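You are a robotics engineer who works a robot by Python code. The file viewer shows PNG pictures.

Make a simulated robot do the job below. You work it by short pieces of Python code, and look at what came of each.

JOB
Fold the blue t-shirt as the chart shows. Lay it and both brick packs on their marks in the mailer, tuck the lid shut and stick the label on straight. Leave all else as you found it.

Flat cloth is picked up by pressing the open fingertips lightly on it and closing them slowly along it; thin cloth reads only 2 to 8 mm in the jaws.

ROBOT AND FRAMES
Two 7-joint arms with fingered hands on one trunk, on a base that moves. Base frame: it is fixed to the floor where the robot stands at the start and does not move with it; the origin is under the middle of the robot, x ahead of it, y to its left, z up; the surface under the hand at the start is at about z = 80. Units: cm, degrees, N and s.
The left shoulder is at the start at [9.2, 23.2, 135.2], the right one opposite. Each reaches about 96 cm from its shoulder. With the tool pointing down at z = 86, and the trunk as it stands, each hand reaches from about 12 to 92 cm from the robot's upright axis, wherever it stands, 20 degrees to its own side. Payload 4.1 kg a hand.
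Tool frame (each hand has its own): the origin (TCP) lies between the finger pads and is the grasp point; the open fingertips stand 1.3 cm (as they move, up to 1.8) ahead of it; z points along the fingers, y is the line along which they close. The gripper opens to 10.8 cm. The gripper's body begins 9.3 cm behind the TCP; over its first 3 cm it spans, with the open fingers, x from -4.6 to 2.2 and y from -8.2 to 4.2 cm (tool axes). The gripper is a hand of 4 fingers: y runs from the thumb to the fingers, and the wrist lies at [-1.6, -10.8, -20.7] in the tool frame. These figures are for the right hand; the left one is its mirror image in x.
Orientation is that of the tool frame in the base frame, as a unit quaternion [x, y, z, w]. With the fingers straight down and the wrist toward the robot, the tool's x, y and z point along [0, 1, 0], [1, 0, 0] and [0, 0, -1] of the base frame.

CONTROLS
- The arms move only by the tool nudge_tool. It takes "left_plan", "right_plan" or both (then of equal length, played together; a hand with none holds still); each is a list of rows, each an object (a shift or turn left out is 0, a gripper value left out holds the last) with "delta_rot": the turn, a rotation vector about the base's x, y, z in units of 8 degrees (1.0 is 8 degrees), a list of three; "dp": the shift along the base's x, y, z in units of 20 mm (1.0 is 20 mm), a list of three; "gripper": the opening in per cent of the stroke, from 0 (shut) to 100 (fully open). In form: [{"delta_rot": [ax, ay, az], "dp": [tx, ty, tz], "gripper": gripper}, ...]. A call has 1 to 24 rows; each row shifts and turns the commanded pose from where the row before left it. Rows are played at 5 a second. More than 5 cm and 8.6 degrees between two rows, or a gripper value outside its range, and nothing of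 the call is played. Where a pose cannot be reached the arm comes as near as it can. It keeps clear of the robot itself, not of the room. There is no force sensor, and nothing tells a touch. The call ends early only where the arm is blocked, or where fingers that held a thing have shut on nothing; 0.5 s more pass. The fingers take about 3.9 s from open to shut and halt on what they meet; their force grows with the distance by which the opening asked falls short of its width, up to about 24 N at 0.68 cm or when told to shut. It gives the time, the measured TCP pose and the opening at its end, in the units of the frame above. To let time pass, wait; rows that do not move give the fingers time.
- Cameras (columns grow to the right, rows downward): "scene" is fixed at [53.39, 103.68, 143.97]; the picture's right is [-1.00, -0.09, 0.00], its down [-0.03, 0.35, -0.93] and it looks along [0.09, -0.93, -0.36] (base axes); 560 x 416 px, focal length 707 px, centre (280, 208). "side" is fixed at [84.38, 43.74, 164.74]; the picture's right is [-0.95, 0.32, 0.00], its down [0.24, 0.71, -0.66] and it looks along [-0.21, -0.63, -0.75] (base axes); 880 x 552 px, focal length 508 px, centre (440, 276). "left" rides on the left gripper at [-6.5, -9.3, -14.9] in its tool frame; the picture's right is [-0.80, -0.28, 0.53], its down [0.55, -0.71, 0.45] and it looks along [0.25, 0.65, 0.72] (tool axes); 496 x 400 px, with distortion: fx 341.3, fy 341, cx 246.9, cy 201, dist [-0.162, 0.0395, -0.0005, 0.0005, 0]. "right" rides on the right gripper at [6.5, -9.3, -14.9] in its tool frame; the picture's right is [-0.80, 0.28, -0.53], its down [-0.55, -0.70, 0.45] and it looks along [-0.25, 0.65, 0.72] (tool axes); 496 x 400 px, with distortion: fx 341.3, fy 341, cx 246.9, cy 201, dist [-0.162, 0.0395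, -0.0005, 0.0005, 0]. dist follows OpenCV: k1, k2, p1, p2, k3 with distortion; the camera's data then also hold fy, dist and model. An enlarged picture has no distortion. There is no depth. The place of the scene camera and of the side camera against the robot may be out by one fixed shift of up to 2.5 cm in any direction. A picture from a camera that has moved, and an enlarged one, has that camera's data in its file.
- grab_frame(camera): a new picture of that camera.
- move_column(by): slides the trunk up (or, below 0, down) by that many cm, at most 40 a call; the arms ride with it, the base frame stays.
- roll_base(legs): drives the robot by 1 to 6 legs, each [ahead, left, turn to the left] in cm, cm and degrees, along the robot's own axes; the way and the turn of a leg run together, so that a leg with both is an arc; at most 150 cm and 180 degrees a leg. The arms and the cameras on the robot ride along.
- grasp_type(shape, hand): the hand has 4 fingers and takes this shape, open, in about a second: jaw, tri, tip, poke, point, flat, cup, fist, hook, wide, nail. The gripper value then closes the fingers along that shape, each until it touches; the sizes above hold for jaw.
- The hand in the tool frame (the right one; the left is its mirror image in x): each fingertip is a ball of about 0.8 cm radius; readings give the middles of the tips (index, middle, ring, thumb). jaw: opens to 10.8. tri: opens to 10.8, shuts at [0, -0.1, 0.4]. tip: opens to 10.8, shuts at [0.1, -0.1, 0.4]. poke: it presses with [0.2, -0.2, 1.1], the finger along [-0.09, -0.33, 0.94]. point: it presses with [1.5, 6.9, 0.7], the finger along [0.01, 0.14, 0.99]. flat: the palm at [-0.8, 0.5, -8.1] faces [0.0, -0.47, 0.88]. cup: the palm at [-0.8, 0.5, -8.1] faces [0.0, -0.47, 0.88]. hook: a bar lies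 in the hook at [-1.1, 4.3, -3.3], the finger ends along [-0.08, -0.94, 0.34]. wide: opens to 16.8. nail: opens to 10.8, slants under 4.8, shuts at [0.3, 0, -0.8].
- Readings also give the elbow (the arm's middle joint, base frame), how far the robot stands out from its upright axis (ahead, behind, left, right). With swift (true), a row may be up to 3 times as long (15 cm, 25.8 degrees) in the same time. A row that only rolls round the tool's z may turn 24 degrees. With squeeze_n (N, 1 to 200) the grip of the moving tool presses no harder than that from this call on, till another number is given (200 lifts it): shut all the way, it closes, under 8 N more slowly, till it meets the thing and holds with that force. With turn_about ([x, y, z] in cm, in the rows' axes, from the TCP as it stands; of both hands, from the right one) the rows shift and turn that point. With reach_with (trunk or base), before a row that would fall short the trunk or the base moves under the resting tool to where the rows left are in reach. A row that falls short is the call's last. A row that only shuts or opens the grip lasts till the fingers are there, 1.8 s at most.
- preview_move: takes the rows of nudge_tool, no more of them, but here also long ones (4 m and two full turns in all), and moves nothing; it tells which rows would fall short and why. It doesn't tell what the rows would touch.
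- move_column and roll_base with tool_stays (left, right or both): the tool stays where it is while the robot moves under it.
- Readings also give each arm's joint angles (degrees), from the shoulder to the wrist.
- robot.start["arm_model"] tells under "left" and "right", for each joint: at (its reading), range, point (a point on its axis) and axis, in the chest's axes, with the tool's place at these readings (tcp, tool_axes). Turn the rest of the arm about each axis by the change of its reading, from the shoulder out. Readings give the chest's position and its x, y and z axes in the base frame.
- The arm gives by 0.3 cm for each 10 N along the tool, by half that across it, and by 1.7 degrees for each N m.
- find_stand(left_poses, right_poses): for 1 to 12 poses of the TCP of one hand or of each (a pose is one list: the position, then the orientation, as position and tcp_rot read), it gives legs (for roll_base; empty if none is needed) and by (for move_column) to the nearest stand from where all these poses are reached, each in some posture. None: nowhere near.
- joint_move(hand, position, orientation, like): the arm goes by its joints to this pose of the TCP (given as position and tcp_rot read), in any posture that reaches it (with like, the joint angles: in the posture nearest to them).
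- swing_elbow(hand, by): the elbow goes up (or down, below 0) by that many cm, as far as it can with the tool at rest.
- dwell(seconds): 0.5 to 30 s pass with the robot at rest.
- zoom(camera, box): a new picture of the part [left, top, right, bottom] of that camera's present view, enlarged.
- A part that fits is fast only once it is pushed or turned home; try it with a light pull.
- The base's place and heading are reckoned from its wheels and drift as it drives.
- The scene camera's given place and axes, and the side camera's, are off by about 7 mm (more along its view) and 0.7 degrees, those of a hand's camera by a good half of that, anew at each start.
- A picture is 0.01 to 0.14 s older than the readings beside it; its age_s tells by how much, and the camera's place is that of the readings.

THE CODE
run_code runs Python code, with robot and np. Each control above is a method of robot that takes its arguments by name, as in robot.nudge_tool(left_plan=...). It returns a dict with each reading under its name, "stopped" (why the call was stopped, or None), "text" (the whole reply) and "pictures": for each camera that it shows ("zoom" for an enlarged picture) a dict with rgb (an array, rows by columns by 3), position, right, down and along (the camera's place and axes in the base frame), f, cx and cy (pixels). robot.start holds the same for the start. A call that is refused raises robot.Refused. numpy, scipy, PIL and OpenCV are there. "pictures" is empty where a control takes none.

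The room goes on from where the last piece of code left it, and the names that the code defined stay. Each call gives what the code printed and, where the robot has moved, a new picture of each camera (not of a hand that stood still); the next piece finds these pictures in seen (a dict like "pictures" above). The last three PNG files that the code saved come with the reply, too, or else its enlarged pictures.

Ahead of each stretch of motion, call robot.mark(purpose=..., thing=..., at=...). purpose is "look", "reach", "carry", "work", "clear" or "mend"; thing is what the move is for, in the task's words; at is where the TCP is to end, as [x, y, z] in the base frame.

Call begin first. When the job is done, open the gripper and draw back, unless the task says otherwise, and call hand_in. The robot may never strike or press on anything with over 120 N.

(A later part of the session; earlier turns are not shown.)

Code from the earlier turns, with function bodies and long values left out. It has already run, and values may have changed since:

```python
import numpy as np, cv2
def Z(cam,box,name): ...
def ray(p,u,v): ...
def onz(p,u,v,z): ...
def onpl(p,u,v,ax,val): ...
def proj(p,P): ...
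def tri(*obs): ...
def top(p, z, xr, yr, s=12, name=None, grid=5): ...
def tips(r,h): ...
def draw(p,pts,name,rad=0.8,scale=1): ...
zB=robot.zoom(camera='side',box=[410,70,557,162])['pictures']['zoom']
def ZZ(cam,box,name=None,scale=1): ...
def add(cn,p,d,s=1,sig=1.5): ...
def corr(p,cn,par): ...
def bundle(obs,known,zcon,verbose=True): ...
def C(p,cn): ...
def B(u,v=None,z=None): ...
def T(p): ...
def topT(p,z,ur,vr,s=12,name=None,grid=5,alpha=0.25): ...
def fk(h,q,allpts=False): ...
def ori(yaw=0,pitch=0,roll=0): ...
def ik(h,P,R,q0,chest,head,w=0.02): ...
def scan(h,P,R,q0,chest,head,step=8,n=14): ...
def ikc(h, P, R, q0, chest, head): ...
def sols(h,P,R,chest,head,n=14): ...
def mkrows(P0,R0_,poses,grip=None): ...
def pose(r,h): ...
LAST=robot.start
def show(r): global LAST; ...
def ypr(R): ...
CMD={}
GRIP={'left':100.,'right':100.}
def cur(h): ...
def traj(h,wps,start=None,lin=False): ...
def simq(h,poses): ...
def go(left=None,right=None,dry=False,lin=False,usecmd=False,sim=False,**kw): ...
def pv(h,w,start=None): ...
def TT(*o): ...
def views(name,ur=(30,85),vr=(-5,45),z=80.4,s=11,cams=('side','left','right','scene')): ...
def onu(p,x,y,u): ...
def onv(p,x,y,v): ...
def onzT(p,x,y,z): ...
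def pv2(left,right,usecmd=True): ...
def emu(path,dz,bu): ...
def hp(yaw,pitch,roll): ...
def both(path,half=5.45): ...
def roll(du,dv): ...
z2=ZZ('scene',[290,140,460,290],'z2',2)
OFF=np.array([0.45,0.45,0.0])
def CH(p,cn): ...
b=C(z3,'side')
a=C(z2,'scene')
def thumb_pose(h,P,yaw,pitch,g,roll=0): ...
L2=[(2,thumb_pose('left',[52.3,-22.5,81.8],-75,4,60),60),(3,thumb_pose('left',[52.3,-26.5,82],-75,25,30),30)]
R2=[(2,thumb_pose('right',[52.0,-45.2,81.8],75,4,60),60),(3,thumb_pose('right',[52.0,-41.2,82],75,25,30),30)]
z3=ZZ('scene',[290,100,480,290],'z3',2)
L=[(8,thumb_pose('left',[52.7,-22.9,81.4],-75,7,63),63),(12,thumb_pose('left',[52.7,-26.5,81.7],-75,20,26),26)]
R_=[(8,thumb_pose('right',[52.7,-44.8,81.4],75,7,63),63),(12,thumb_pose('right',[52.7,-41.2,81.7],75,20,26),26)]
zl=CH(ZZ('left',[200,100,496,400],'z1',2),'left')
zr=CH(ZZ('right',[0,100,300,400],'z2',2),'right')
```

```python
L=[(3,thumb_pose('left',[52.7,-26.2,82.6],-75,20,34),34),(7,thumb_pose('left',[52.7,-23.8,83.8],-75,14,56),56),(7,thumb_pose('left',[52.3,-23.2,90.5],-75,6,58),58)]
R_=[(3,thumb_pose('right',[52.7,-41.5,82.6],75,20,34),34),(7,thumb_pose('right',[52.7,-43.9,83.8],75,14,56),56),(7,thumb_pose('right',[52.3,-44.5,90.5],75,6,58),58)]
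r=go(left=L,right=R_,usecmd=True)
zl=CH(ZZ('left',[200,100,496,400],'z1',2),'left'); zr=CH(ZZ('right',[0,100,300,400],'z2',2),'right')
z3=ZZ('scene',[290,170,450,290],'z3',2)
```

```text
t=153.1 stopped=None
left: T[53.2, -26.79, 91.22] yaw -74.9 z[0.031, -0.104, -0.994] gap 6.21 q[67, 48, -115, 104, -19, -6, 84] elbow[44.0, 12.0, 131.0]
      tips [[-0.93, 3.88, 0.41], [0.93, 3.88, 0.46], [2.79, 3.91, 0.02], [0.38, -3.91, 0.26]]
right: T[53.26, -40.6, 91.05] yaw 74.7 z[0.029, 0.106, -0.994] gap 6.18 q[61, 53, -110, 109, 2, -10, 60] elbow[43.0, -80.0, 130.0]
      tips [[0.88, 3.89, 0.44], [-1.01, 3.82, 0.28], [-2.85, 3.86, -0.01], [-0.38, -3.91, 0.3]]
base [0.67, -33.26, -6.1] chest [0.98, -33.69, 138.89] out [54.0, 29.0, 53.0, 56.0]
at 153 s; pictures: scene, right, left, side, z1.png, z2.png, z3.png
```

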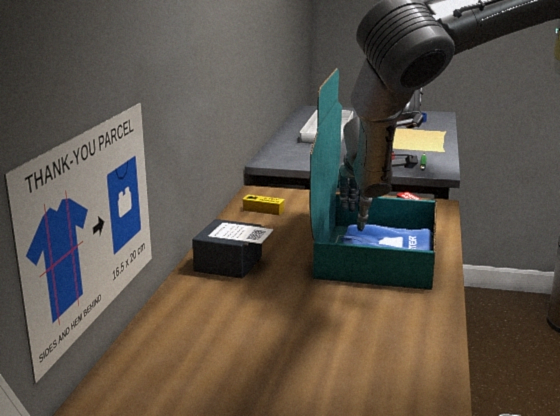

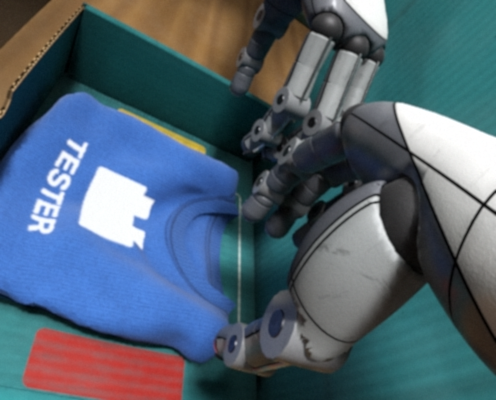

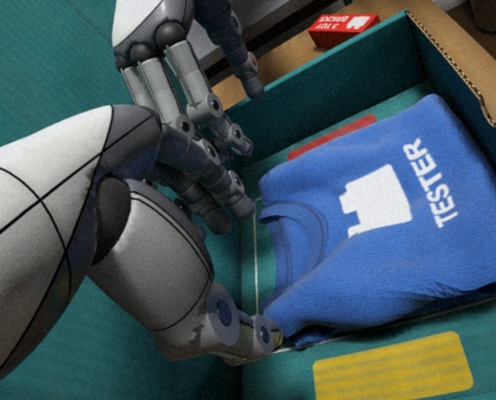

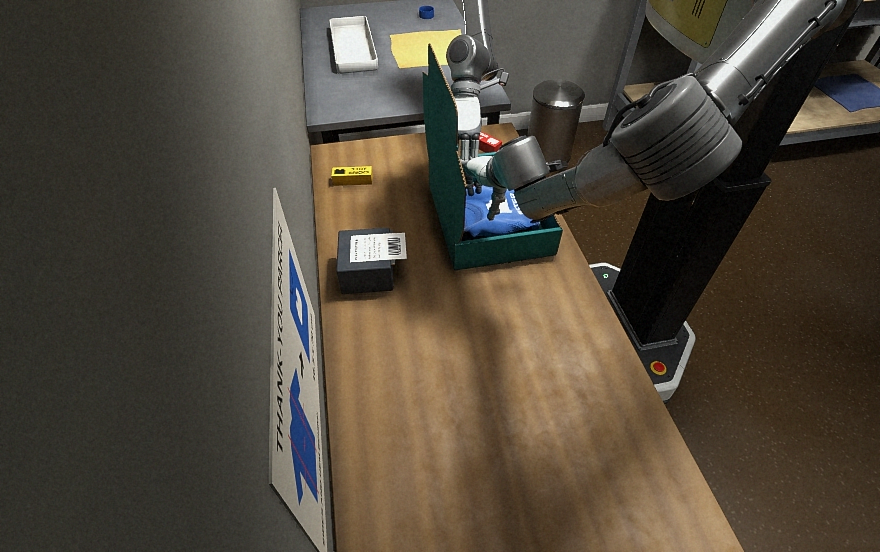

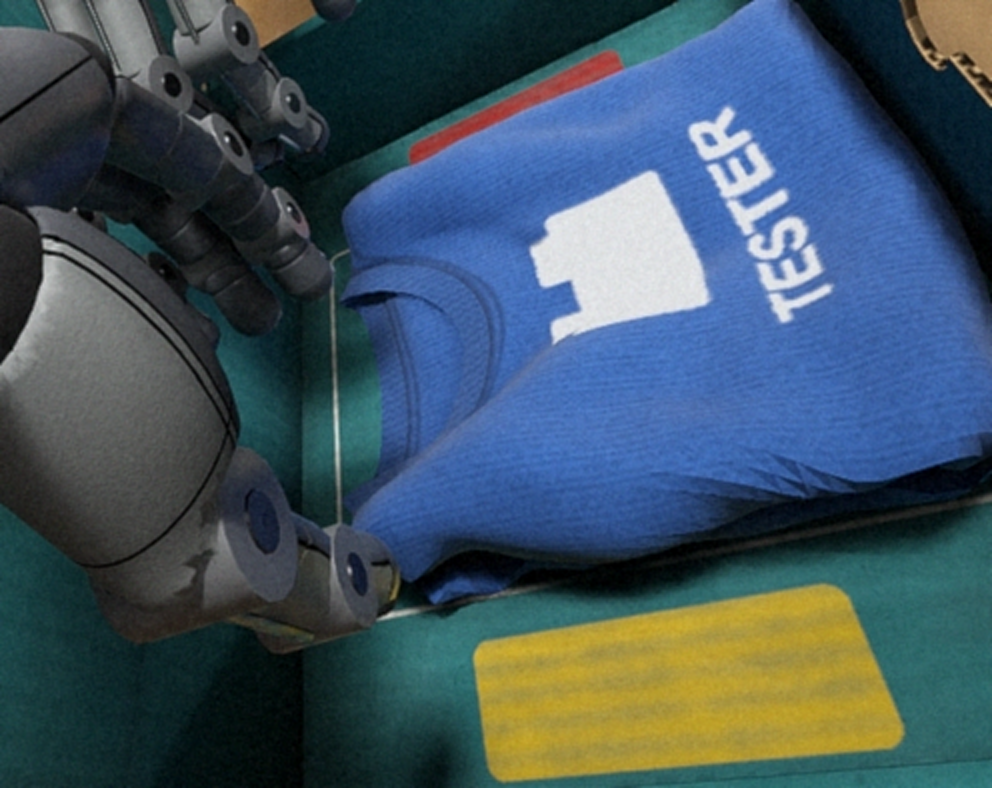

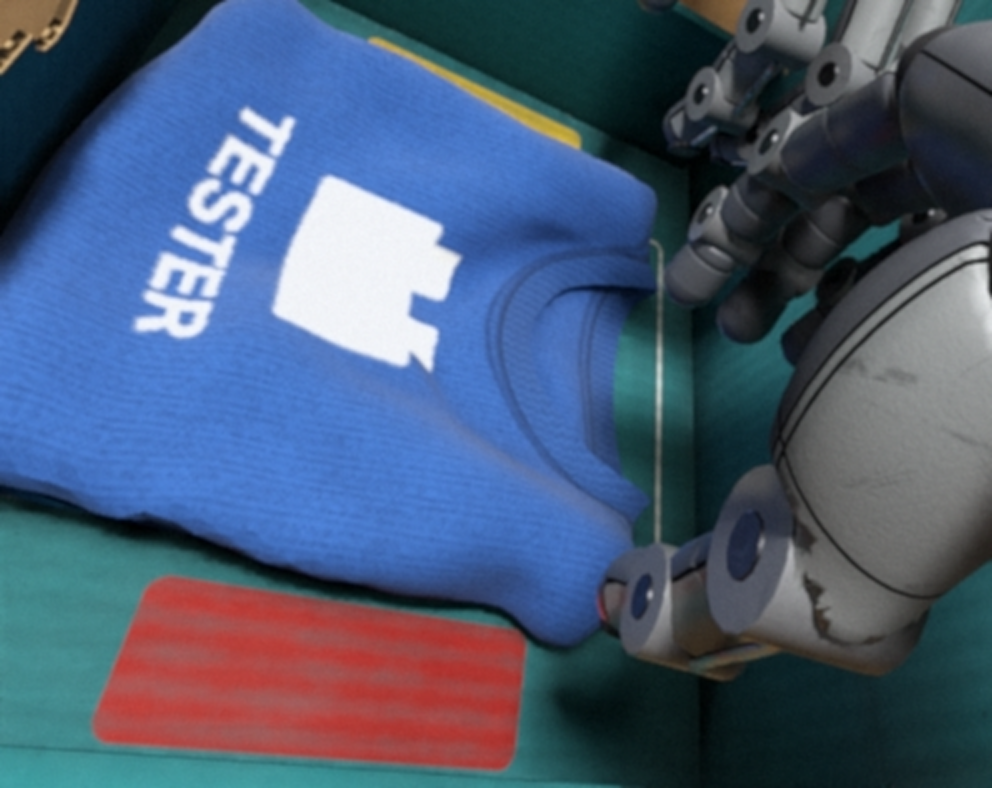

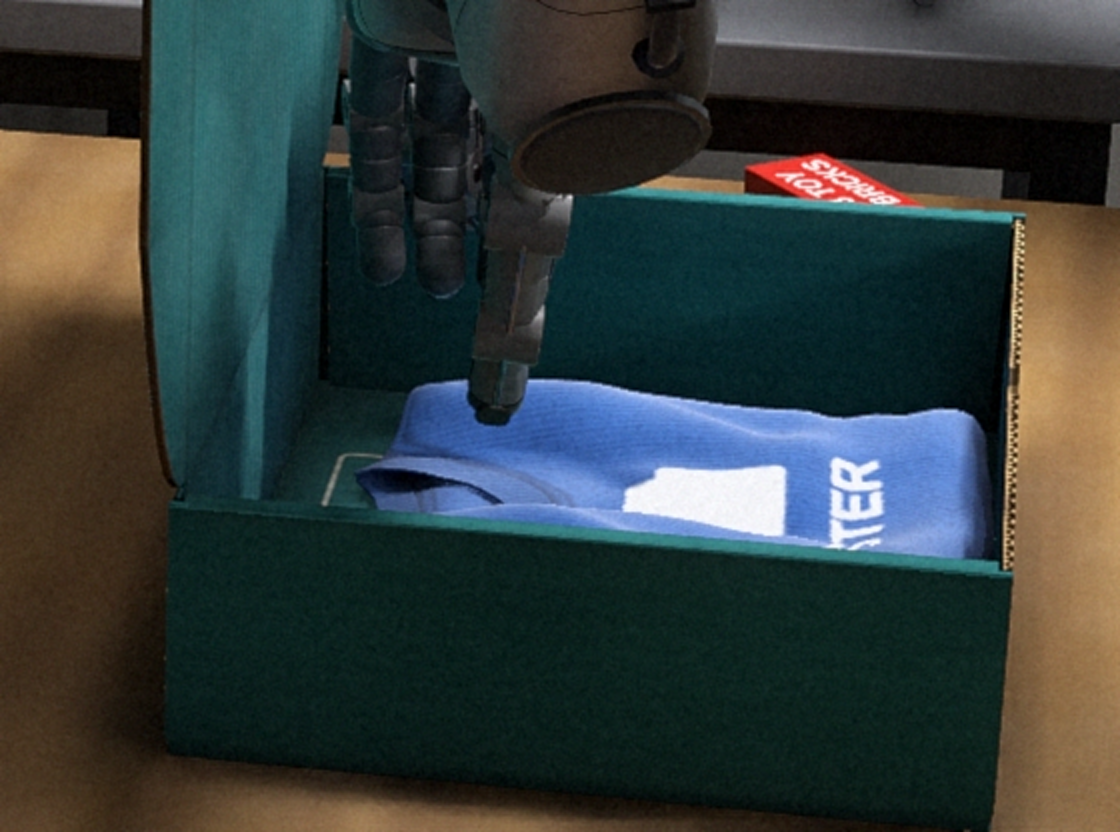

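```python
a=C(z3,'scene')
print('marks via hand cams: yellow',[onzT(zl,x/2,y/2,80.28).round(2)[:2].tolist() for x,y in((470,642),(842,582),(907,747),(490,783))])
print('red',[onzT(zr,x/2,y/2,80.28).round(2)[:2].tolist() for x,y in((153,573),(528,632),(513,772),(88,741))])
for z in(81,82,83,84):
    print(z,'L(own)',[onzT(zl,x/2,y/2,z).round(1)[:2].tolist() for x,y in((405,582),(440,603),(570,567),(700,537),(960,500))])
    print(z,'R(own)',[onzT(zr,x/2,y/2,z).round(1)[:2].tolist() for x,y in((565,646),(490,605),(340,582),(150,518),(10,492))])
for z in(82,83,84,85):
    print(z,'L(other)',[onzT(zr,x/2,y/2,z).round(1)[:2].tolist() for x,y in((650,188),(580,149),(450,82),(310,12))])
    print(z,'R(other)',[onzT(zl,x/2,y/2,z).round(1)[:2].tolist() for x,y in((352,200),(410,164),(540,100),(700,42))])
    print(z,'R(scene)',[onzT(a,x/2,y/2,z).round(1)[:2].tolist() for x,y in((420,384),(560,380),(720,404),(950,409))], 'L(scene)',onzT(a,270,253,z).round(1))
print('L shoulder top',TT((zl,177,261),(zr,327,110)))
```

```text
marks via hand cams: yellow [[54.41, -24.31], [43.98, -24.26], [44.07, -20.66], [54.34, -20.62]]
red [[44.05, -43.27], [54.48, -43.2], [54.52, -46.87], [44.13, -46.92]]
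81 L(own) [[56.1, -26.3], [55.0, -25.4], [50.6, -25.7], [46.8, -25.8], [40.9, -25.4]]
81 R(own) [[55.4, -43.6], [52.8, -42.8], [48.4, -42.9], [43.5, -42.2], [40.5, -42.2]]
82 L(own) [[55.6, -25.9], [54.5, -25.1], [50.3, -25.4], [46.7, -25.5], [41.0, -25.1]]
82 R(own) [[54.9, -43.9], [52.4, -43.1], [48.2, -43.2], [43.5, -42.5], [40.7, -42.5]]
83 L(own) [[55.1, -25.6], [54.0, -24.8], [50.0, -25.1], [46.5, -25.2], [41.1, -24.8]]
83 R(own) [[54.4, -44.1], [52.1, -43.4], [48.0, -43.5], [43.5, -42.8], [40.8, -42.8]]
84 L(own) [[54.6, -25.3], [53.5, -24.5], [49.7, -24.8], [46.4, -24.9], [41.2, -24.5]]
84 R(own) [[53.9, -44.4], [51.7, -43.7], [47.8, -43.8], [43.5, -43.1], [40.9, -43.2]]
82 L(other) [[57.3, -23.8], [53.6, -23.4], [47.3, -23.1], [41.6, -22.9]]
82 R(other) [[56.8, -43.2], [53.6, -43.8], [47.4, -43.9], [41.3, -43.0]]
82 R(scene) [[56.8, -44.4], [52.2, -45.8], [46.8, -44.7], [39.3, -45.9]] L(scene) [ 51.8 -34.9  82. ]
83 L(other) [[56.7, -24.9], [53.1, -24.6], [47.2, -24.2], [41.7, -24.1]]
83 R(other) [[56.2, -42.1], [53.2, -42.7], [47.3, -42.8], [41.4, -41.9]]
83 R(scene) [[56.5, -41.9], [52.0, -43.3], [46.7, -42.2], [39.3, -43.4]] L(scene) [ 51.6 -32.6  83. ]
84 L(other) [[56.1, -26.1], [52.7, -25.7], [47.0, -25.4], [41.7, -25.3]]
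84 R(other) [[55.6, -41.1], [52.7, -41.5], [47.1, -41.7], [41.4, -40.8]]
84 R(scene) [[56.2, -39.5], [51.8, -40.8], [46.6, -39.8], [39.3, -40.9]] L(scene) [ 51.4 -30.3  84. ]
85 L(other) [[55.5, -27.2], [52.2, -26.9], [46.8, -26.6], [41.8, -26.4]]
85 R(other) [[55.0, -40.0], [52.3, -40.4], [46.9, -40.6], [41.5, -39.8]]
85 R(scene) [[55.9, -37.0], [51.6, -38.3], [46.4, -37.3], [39.3, -38.4]] L(scene) [ 51.2 -28.   85. ]
L shoulder top (array([ 56.45, -27.53,  83.73]), [0.07, 0.07])
at 153 s; pictures: none, as the robot has not moved
```

```python
robot.mark(purpose='mend',thing='blue t-shirt, right edge',at=B(thumb_pose('right',[54.4,-41.6,81.4],88,14,95,-7)[:3]).round(1).tolist())
tp=lambda P,p: thumb_pose('right',P,88,p,95,-7)
R_=[(3,tp([53.4,-45.0,90],8),76),(5,tp([54.4,-45.1,86.5],10),95),(5,tp([54.4,-45.1,81.3],10),95),(7,tp([54.4,-41.5,81.5],15),95),(4,tp([54.2,-44.3,82.6],14),95)]
L=[(3,[52,-20,94.5,-72,4,0],None),(9,[46,-6,98,-60,0,0],None),(12,[46,-6,98,-60,0,0],None)]
r=go(left=L,right=R_,usecmd=True)
R_=[(5,tp([48.5,-44.8,81.5],12),95),(5,tp([48.5,-41.9,81.5],17),95),(4,tp([48.5,-44.4,83],14),95),(6,tp([49,-44.6,90.5],8),95)]
r=go(right=R_,usecmd=True)
zr=CH(ZZ('right',[0,60,300,400],'z2',2),'right')
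z3=ZZ('side',[430,120,600,280],'z3')
```

```text
t=158.9 stopped=None
left: T[45.89, -6.24, 97.98] yaw -60.1 z[-0.001, 0.004, -1.0] gap 6.21 q[70, 81, -125, 123, -25, -6, 87] elbow[30.0, 25.0, 142.0]
      tips [[-0.93, 3.88, 0.41], [0.93, 3.88, 0.46], [2.79, 3.91, 0.02], [0.38, -3.91, 0.26]]
right: T[53.8, -38.55, 84.04] yaw 89.7 z[0.13, 0.247, -0.96] gap 10.29 q[47, 46, -100, 92, -4, 7, 43] elbow[39.0, -79.0, 121.0]
      tips [[0.88, 5.89, 0.48], [-0.91, 5.86, 0.46], [-2.85, 5.91, -0.01], [-0.66, -5.9, 0.32]]
base [0.67, -33.26, -6.1] chest [0.89, -33.56, 138.94] out [54.0, 29.0, 66.0, 54.0]
t=163.4 stopped=None
left: T[45.91, -6.22, 97.97] yaw -60.1 z[-0.001, 0.004, -1.0] gap 6.21 q[70, 81, -125, 123, -25, -6, 87] elbow[30.0, 25.0, 142.0]
      tips [[-0.93, 3.88, 0.41], [0.93, 3.88, 0.46], [2.79, 3.91, 0.02], [0.38, -3.91, 0.26]]
right: T[48.69, -38.66, 91.41] yaw 88.8 z[0.127, 0.14, -0.982] gap 10.29 q[59, 53, -111, 113, -7, -10, 53] elbow[42.0, -80.0, 129.0]
      tips [[0.88, 5.89, 0.48], [-0.91, 5.86, 0.46], [-2.85, 5.91, -0.01], [-0.66, -5.9, 0.32]]
base [0.67, -33.26, -6.1] chest [0.92, -33.53, 138.83] out [48.0, 29.0, 66.0, 56.0]
at 163 s; pictures: scene, right, left, side, z2.png, z3.png
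```

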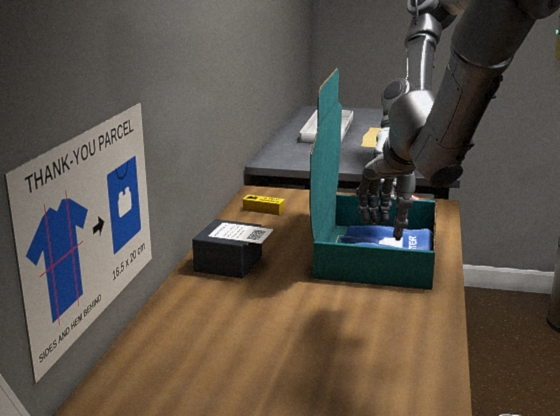

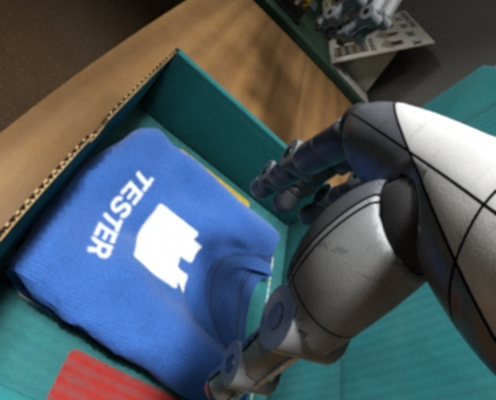

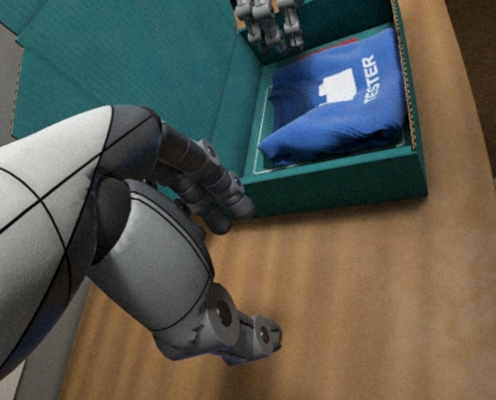

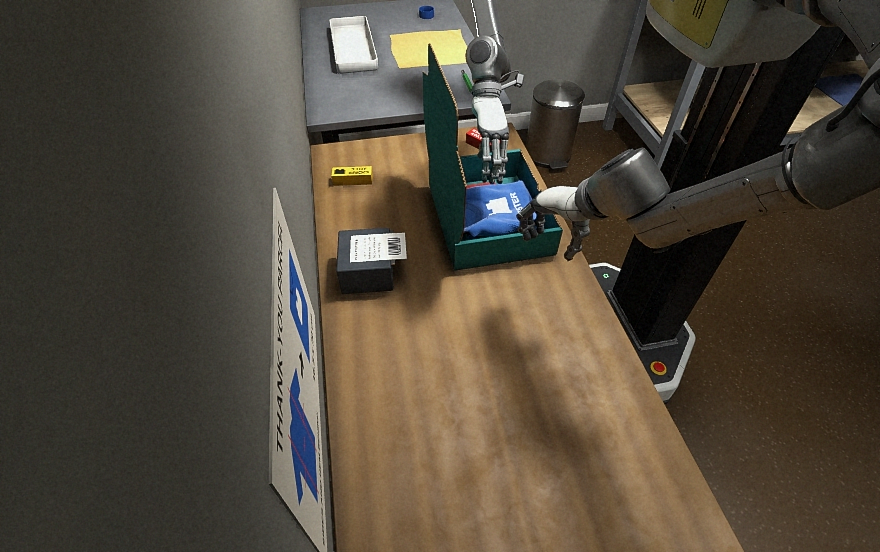

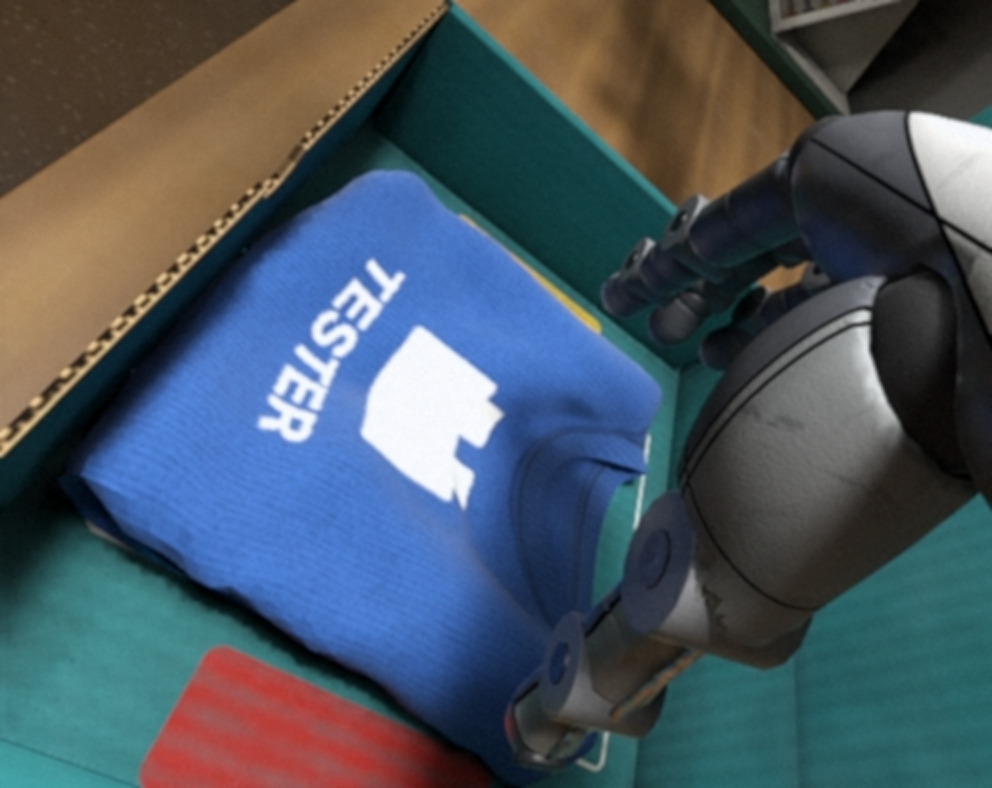

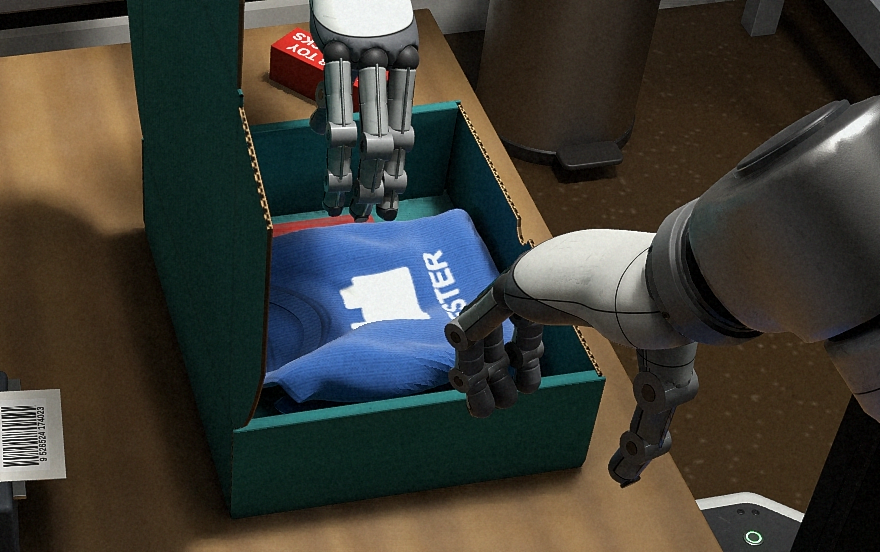

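```python
for z in(81,82,83):
    print(z,'R(own)',[onzT(zr,x/2,y/2,z).round(1)[:2].tolist() for x,y in((62,480),(110,530),(190,582),(300,640),(380,685),(500,778))])
print('red',[onzT(zr,x/2,y/2,80.28).round(2)[:2].tolist() for x,y in((215,643),(400,727))])
zy1=C(ZZ('side',[310,150,400,205],'z1'),'side')
zy2=C(ZZ('scene',[228,180,300,234],'z2',2),'scene')
zl=CH(ZZ('left',[230,0,460,200],'z3',2),'left')
b=C(zB,'side')
for z in(83.0,83.1,83.2):
    print(z,[onzT(b,x,y,z).round(2)[:2].tolist() for x,y in((379,348),(335,379),(508,461),(551,428))])
print('bottom',onzT(b,333,436,79.86).round(2))
```

```text
81 R(own) [[38.2, -41.5], [39.9, -42.1], [42.5, -42.4], [46.1, -42.5], [49.1, -42.6], [54.3, -43.6]]
82 R(own) [[38.2, -41.8], [39.9, -42.4], [42.4, -42.7], [45.8, -42.8], [48.7, -43.0], [53.7, -43.9]]
83 R(own) [[38.3, -42.2], [39.9, -42.7], [42.2, -43.0], [45.6, -43.1], [48.3, -43.3], [53.0, -44.2]]
red [[44.1, -43.27], [50.59, -43.25]]
83.0 [[44.58, -67.97], [47.21, -65.89], [41.1, -57.96], [38.48, -60.04]]
83.1 [[44.62, -67.82], [47.25, -65.74], [41.15, -57.82], [38.53, -59.9]]
83.2 [[44.66, -67.67], [47.29, -65.59], [41.2, -57.68], [38.58, -59.76]]
bottom [ 47.18 -65.94  79.86]
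at 163 s; pictures: z1.png, z2.png, z3.png
```

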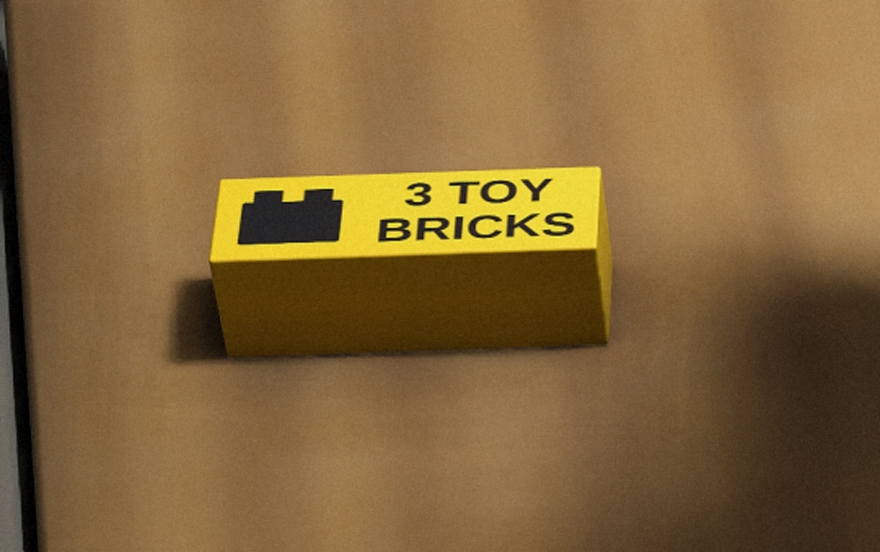

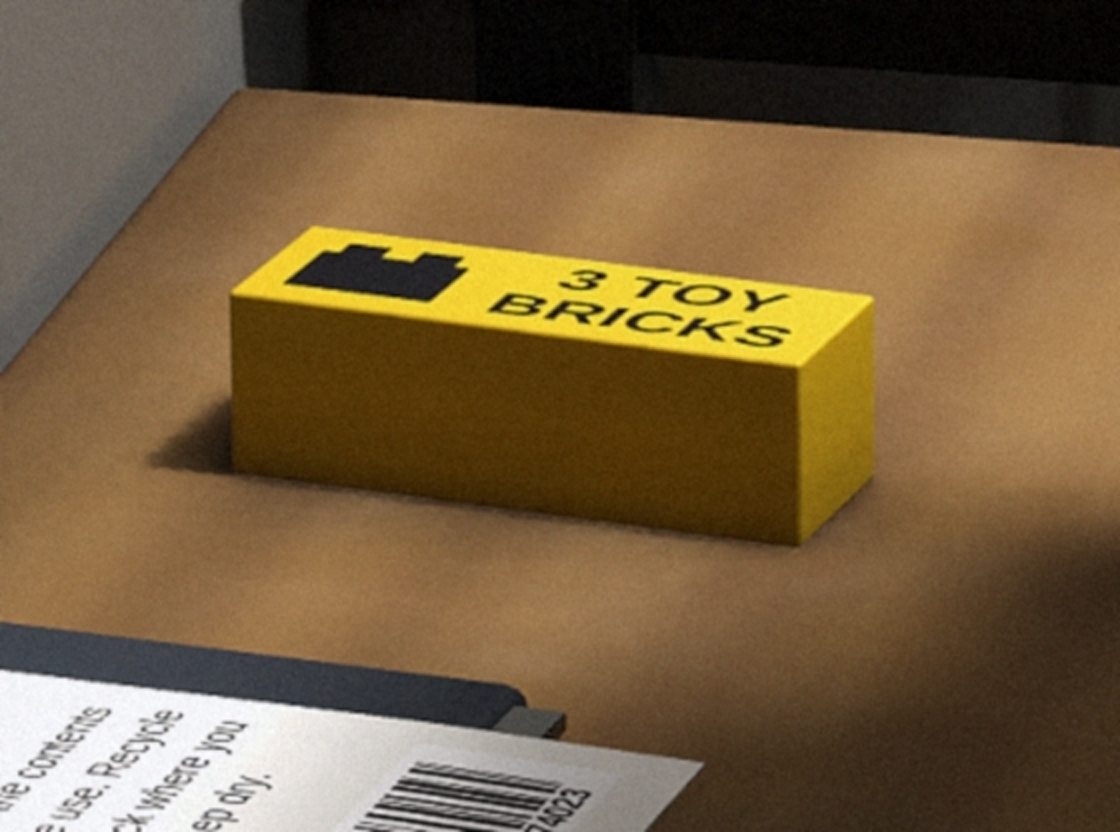

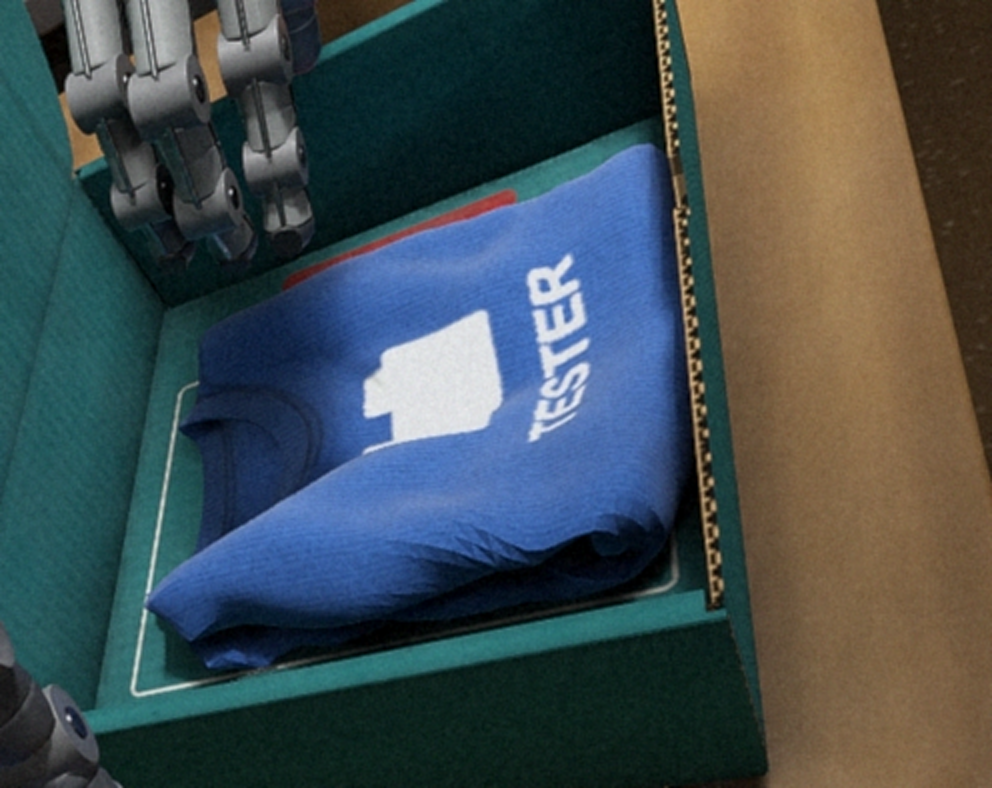

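```python
Y=[TT((zy1,*p),(zy2,q[0]/2,q[1]/2)) for p,q in(((220,181),(314,227)),((599,167),(874,297)),((597,249),(799,367)),((209,262),(231,294)),((228,357),(234,473)),((608,343),(800,546)))]
for y in Y: print(y)
print([onzT(zy1,*p,83.0).round(2)[:2].tolist() for p in((220,181),(599,167),(597,249),(209,262))])
def obj_pose(c,z,yaw,offx,pitch=0):
    """TCP waypoint so that the true table point c lies at tool x=offx, y=0"""
    P=np.array([c[0],c[1],z])+OFF-T(ori(yaw).apply([offx,0,0]))
    return list(P)+[yaw,pitch,0]
red=(42.84,-62.97)
w=[(4,[46,-52,96,30,0,0],None),(5,obj_pose(red,90,-52.4,-1.45),None),(2,obj_pose(red,82.2,-52.4,-1.45),None),(2,obj_pose(red,93,-45,-1.45),None),(3,obj_pose((48.6,-45.2),93,0,-1.45),None),(2,obj_pose((48.6,-45.2),82.6,0,-1.45),None)]
print(pv('right',w,start=CMD['right']))
for o in simq('right',traj('right',w,start=CMD['right'])[1])[1::2]: print(o)
```

```text
(array([ 84.7 , -57.65,  82.97]), [0.02, 0.02])
(array([ 74.82, -56.2 ,  82.97]), [0.02, 0.02])
(array([ 75.29, -52.66,  83.  ]), [0.04, 0.04])
(array([ 85.22, -54.28,  82.93]), [0.03, 0.03])
(array([ 85.23, -54.32,  79.77]), [0.05, 0.05])
(array([ 75.3 , -52.75,  79.86]), [0.04, 0.04])
[[84.68, -57.63], [74.8, -56.19], [75.25, -52.71], [85.19, -54.22]]
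every row is in reach
([54, 64, -108, 128, -4, -32, 67], [37.0, -86.0, 131.0], np.float64(0.0))
([45, 70, -102, 136, -7, -51, 86], [32.0, -89.0, 131.0], np.float64(0.0))
([34, 66, -95, 138, -6, -82, 113], [29.0, -89.0, 126.0], np.float64(0.0))
([27, 59, -85, 134, 5, -104, 136], [28.0, -86.0, 120.0], np.float64(0.0))
([24, 54, -86, 124, 4, -100, 141], [27.0, -85.0, 117.0], np.float64(0.0))
([25, 56, -86, 127, 4, -101, 139], [27.0, -85.0, 118.0], np.float64(0.0))
([32, 57, -90, 135, 1, -99, 126], [30.0, -85.0, 120.0], np.float64(0.0))
([43, 45, -96, 129, 1, -87, 107], [38.0, -78.0, 119.0], np.float64(0.0))
([38, 40, -100, 112, -6, -76, 111], [36.0, -76.0, 115.0], np.float64(0.0))
at 163 s; pictures: scene, side
```

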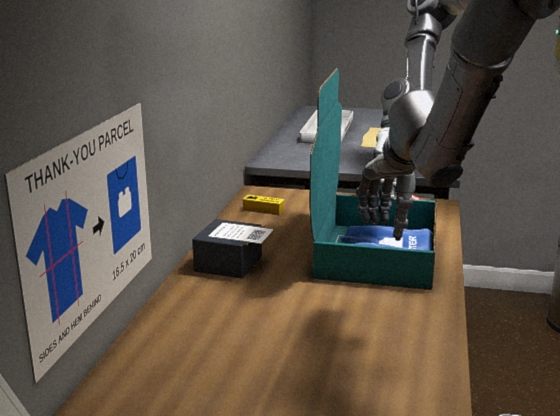

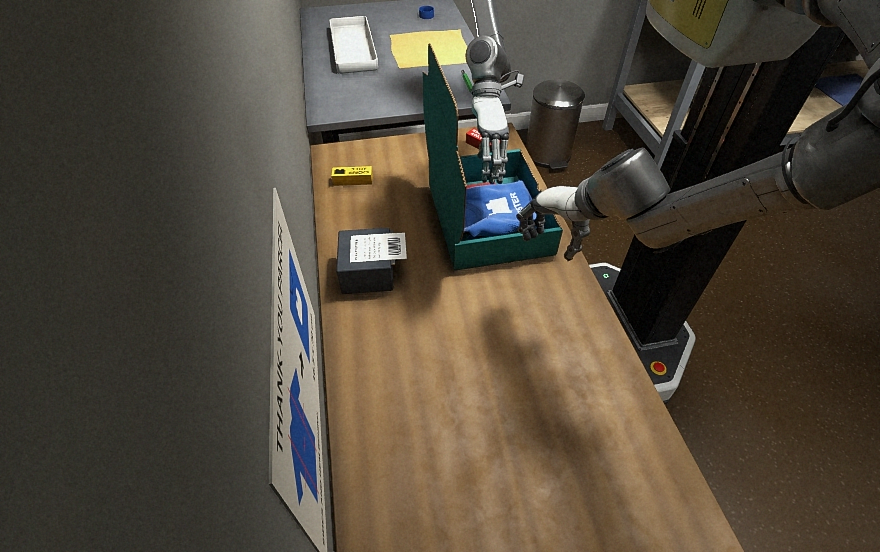

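```python
robot.mark(purpose='reach',thing='red brick pack',at=B(obj_pose(red,82.2,-52.4,-1.45)[:3]).round(1).tolist())
r=robot.grasp_type(shape='wide',hand='right'); show(r); GRIP['right']=100
r=go(right=[(8,[45.5,-50,95,35,3,-2],85),(15,obj_pose(red,88,-52.4,-1.45),74)],usecmd=True)
zr=CH(ZZ('right',[100,130,400,400],'z2',2),'right')
z3=C(ZZ('side',[440,80,560,170],'z3'),'side')
```

```text
t=164.3 stopped=None
left: T[45.88, -6.24, 97.97] yaw -60.1 z[-0.001, 0.004, -1.0] gap 6.21 q[70, 81, -125, 123, -25, -6, 87] elbow[30.0, 25.0, 142.0]
      tips [[-0.93, 3.88, 0.41], [0.93, 3.88, 0.46], [2.79, 3.91, 0.02], [0.38, -3.91, 0.26]]
right: T[48.67, -38.67, 91.4] yaw 88.9 z[0.127, 0.142, -0.982] gap 16.39 q[59, 53, -111, 113, -7, -10, 53] elbow[42.0, -80.0, 129.0]
      tips [[0.85, 9.17, -1.74], [-0.91, 8.72, -1.54], [-2.77, 9.1, -2.06], [-0.99, -8.99, -1.51]]
base [0.67, -33.26, -6.1] chest [0.89, -33.56, 138.83] out [48.0, 29.0, 66.0, 56.0]
t=169.4 stopped=None
left: T[45.88, -6.3, 97.96] yaw -60.1 z[-0.001, 0.004, -1.0] gap 6.21 q[70, 81, -125, 123, -25, -7, 87] elbow[30.0, 25.0, 142.0]
      tips [[-0.93, 3.88, 0.41], [0.93, 3.88, 0.46], [2.79, 3.91, 0.02], [0.38, -3.91, 0.26]]
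right: T[44.35, -61.92, 87.84] yaw -52.4 z[-0.001, -0.003, -1.0] gap 12.5 q[18, 53, -77, 127, 2, -104, 134] elbow[24.0, -85.0, 116.0]
      tips [[0.87, 6.3, 0.07], [-1.03, 6.77, -0.14], [-2.71, 7.13, -0.46], [-0.67, -5.6, 0.1]]
base [0.67, -33.26, -6.1] chest [0.8, -33.58, 138.91] out [48.0, 29.0, 66.0, 59.0]
at 169 s; pictures: scene, right, side, z2.png, z3.png
```

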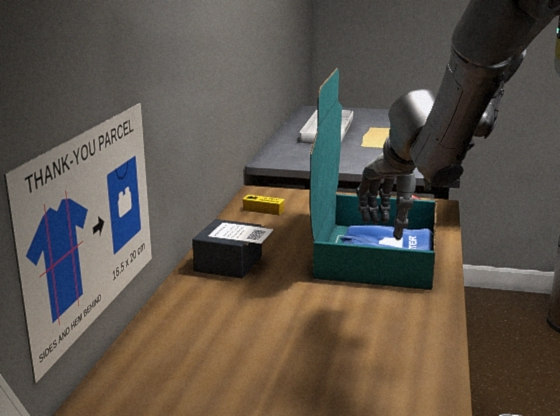

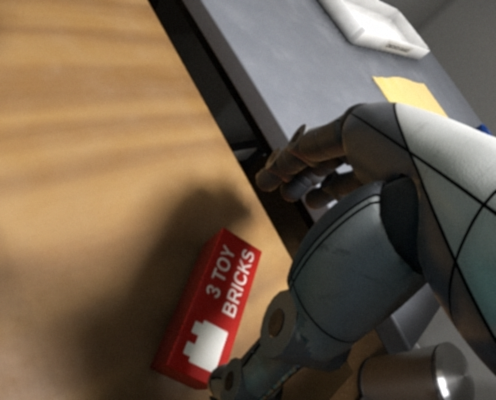

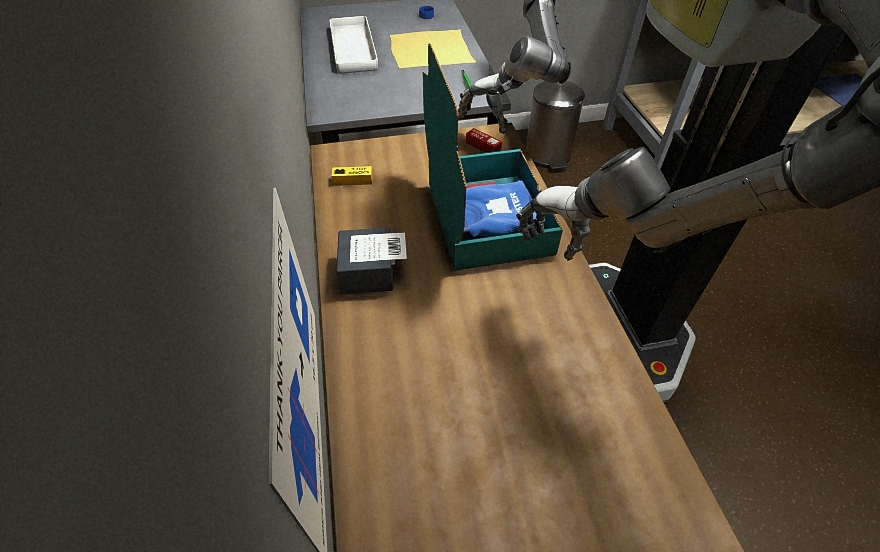

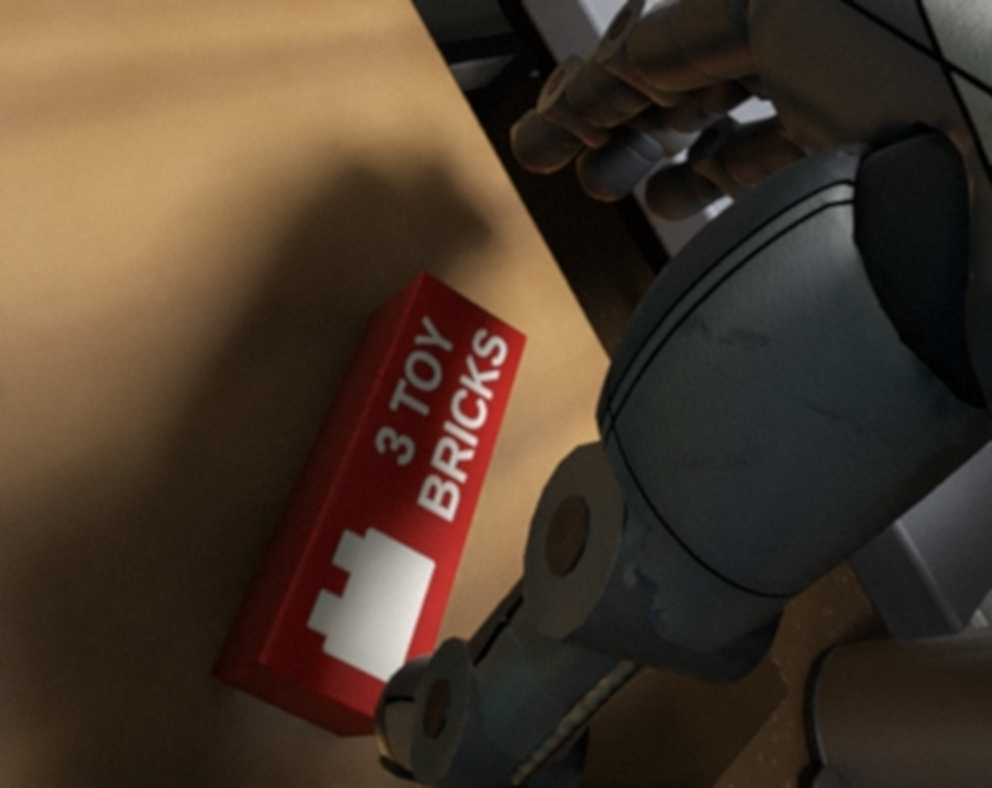

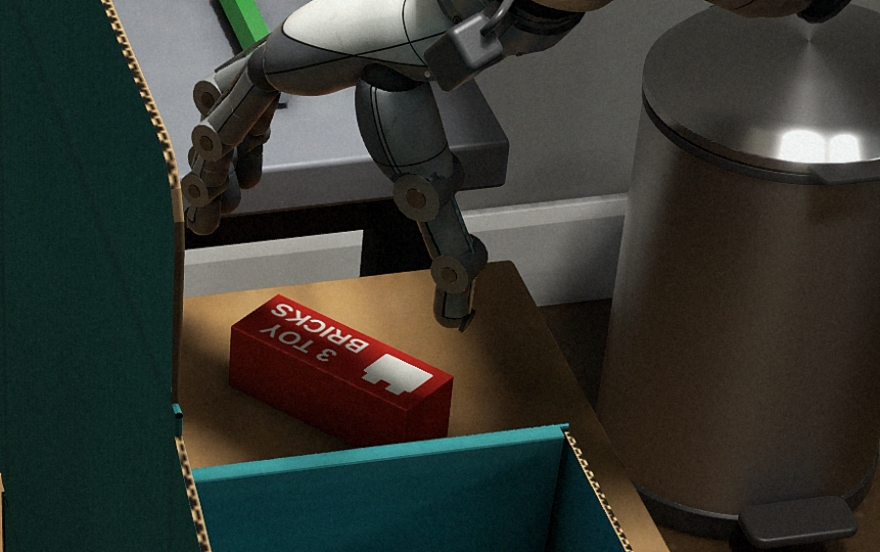

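```python
g=robot.grab_frame(camera='right'); print(g['text'][:1500])
zr0=dict(zr); zr0['position']=zr['position']+B(OFF)
print((proj(zr0,tips(LAST,'right'))*2).round(0))
p,R=pose(LAST,'right')
for n,(x,y,z) in dict(a=(426,272,83),b=(527,337,83),c=(262,663,83),d=(214,674,79.86)).items():
    X=onz(zr,x/2,y/2,z); print(n,T(X).round(2),'tool',R.inv().apply(X+B(OFF)-p).round(2))
```

```text
taken
[[533. 146.]
 [603. 172.]
 [665. 193.]
 [425. 694.]]
a [ 47.41 -65.88  83.  ] tool [0.65 4.92 4.85]
b [ 44.68 -68.    83.  ] tool [-2.8   4.93  4.85]
c [ 41.18 -57.85  83.  ] tool [ 0.61 -5.24  4.83]
d [ 41.17 -57.92  79.86] tool [ 0.57 -5.2   7.97]
at 169 s; pictures: none, as the robot has not moved
```

```python
def shift_tool(h,dx,dy,z=None):
    x=np.array(CMD[h],float); x[:3]+=T(ori(*x[3:]).apply([dx,dy,0]))
    if z is not None: x[2]=z
    return list(x)
r=go(right=[(7,shift_tool('right',0.36,-0.16,85.3),88)],usecmd=True)
```

```text
t=171.2 stopped=None
left: T[45.87, -6.3, 97.96] yaw -60.1 z[-0.001, 0.004, -1.0] gap 6.21 q[70, 81, -125, 123, -25, -6, 87] elbow[30.0, 25.0, 142.0]
      tips [[-0.93, 3.88, 0.41], [0.93, 3.88, 0.46], [2.79, 3.91, 0.02], [0.38, -3.91, 0.26]]
right: T[44.45, -61.63, 85.11] yaw -52.4 z[-0.002, -0.005, -1.0] gap 14.71 q[18, 51, -78, 122, 0, -101, 134] elbow[24.0, -84.0, 114.0]
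      tips [[0.93, 8.05, -0.97], [-0.91, 8.2, -0.9], [-2.67, 8.19, -1.33], [-1.0, -8.24, -0.95]]
base [0.67, -33.26, -6.1] chest [0.79, -33.58, 138.91] out [48.0, 29.0, 66.0, 58.0]
at 171 s; pictures: scene, right, side
```

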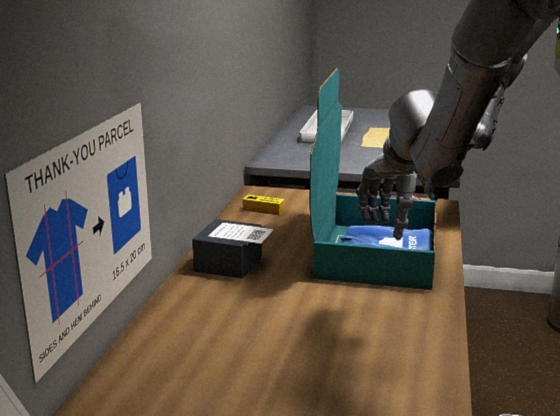

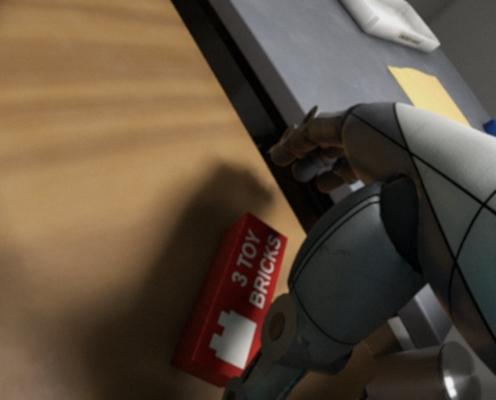

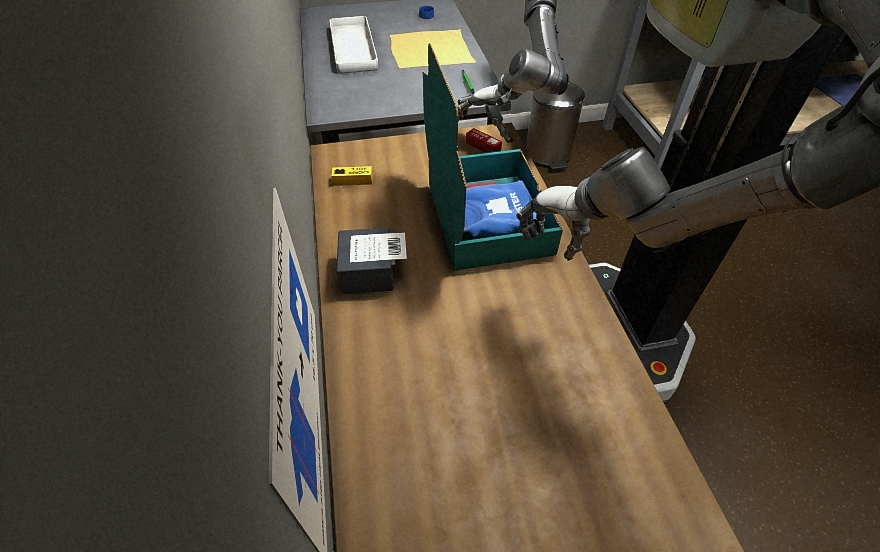

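```python
x=shift_tool('right',0,0,82.35)
r=go(right=[(4,x,88),(7,x,52),(2,x,52)],usecmd=True,lin=True,squeeze_n=12)
```

```text
t=177.9 stopped=None
left: T[45.87, -6.3, 97.96] yaw -60.1 z[-0.001, 0.004, -1.0] gap 6.21 q[70, 81, -125, 123, -25, -6, 87] elbow[30.0, 25.0, 142.0]
      tips [[-0.93, 3.88, 0.41], [0.93, 3.88, 0.46], [2.79, 3.91, 0.02], [0.38, -3.91, 0.26]]
right: T[44.49, -61.57, 82.2] yaw -52.4 z[-0.002, -0.005, -1.0] gap 9.86 q[17, 50, -79, 117, -1, -98, 135] elbow[24.0, -83.0, 113.0]
      tips [[0.68, 4.62, 0.57], [-0.94, 6.03, 0.45], [-2.67, 5.92, -0.02], [-0.51, -5.12, 0.36]]
base [0.67, -33.26, -6.1] chest [0.78, -33.58, 138.88] out [48.0, 29.0, 66.0, 57.0]
at 178 s; pictures: scene, right, side
```

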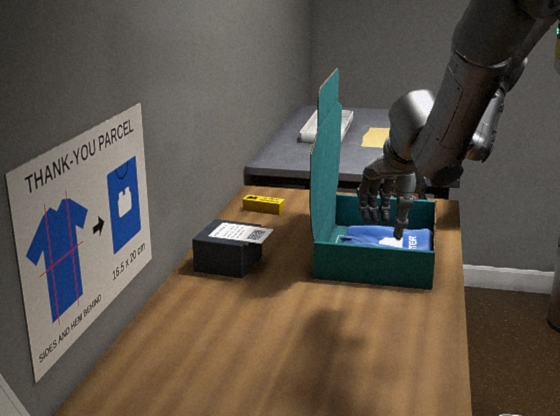

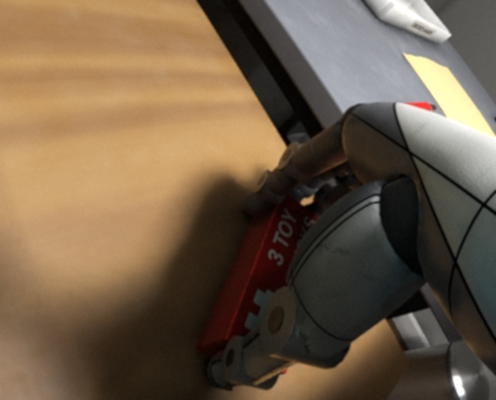

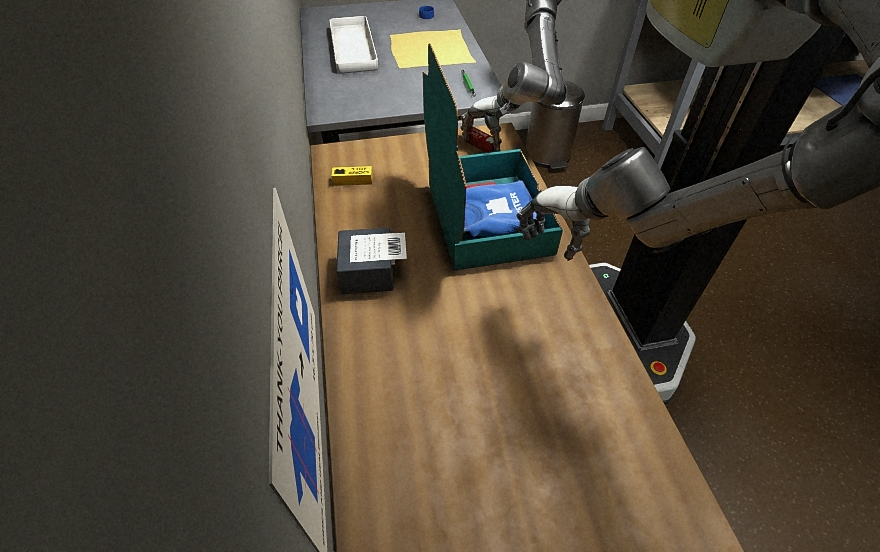

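```python
def pack_pose(c,z,yaw,offx,offy):
    P=np.array([c[0],c[1],z])+OFF-T(ori(yaw).apply([offx,offy,0])); return list(P)+[yaw,0,0]
robot.mark(purpose='carry',thing='red brick pack',at=B(pack_pose((49.4,-44.7),82.7,0,-1.45,0.42)[:3]).round(1).tolist())
x=shift_tool('right',0,0,90.5); x[3]=-46
r=go(right=[(6,x,None),(5,pack_pose((46,-54),93.5,-22,-1.45,0.42),None),(8,pack_pose((48.6,-45.1),91,0,-1.45,0.42),None)],usecmd=True)
zr=CH(ZZ('right',[100,130,400,400],'z2',2),'right')
z3=C(ZZ('side',[440,110,570,230],'z3'),'side')
z1=C(ZZ('scene',[310,160,450,264],'z1',2),'scene')
```

```text
t=182.3 stopped=None
left: T[45.87, -6.27, 97.95] yaw -60.1 z[-0.001, 0.004, -1.0] gap 6.21 q[70, 81, -125, 123, -25, -7, 87] elbow[30.0, 25.0, 142.0]
      tips [[-0.93, 3.88, 0.41], [0.93, 3.88, 0.46], [2.79, 3.91, 0.02], [0.38, -3.91, 0.26]]
right: T[48.49, -43.49, 90.84] yaw -0.2 z[0.002, -0.01, -1.0] gap 9.4 q[37, 43, -92, 126, -3, -88, 102] elbow[35.0, -78.0, 116.0]
      tips [[0.94, 4.56, 0.64], [-0.9, 5.89, 0.43], [-2.71, 5.88, 0.18], [-0.54, -5.05, 0.31]]
base [0.67, -33.26, -6.1] chest [0.85, -33.54, 138.84] out [52.0, 29.0, 66.0, 53.0]
at 182 s; pictures: scene, right, side, z2.png, z3.png, z1.png
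```

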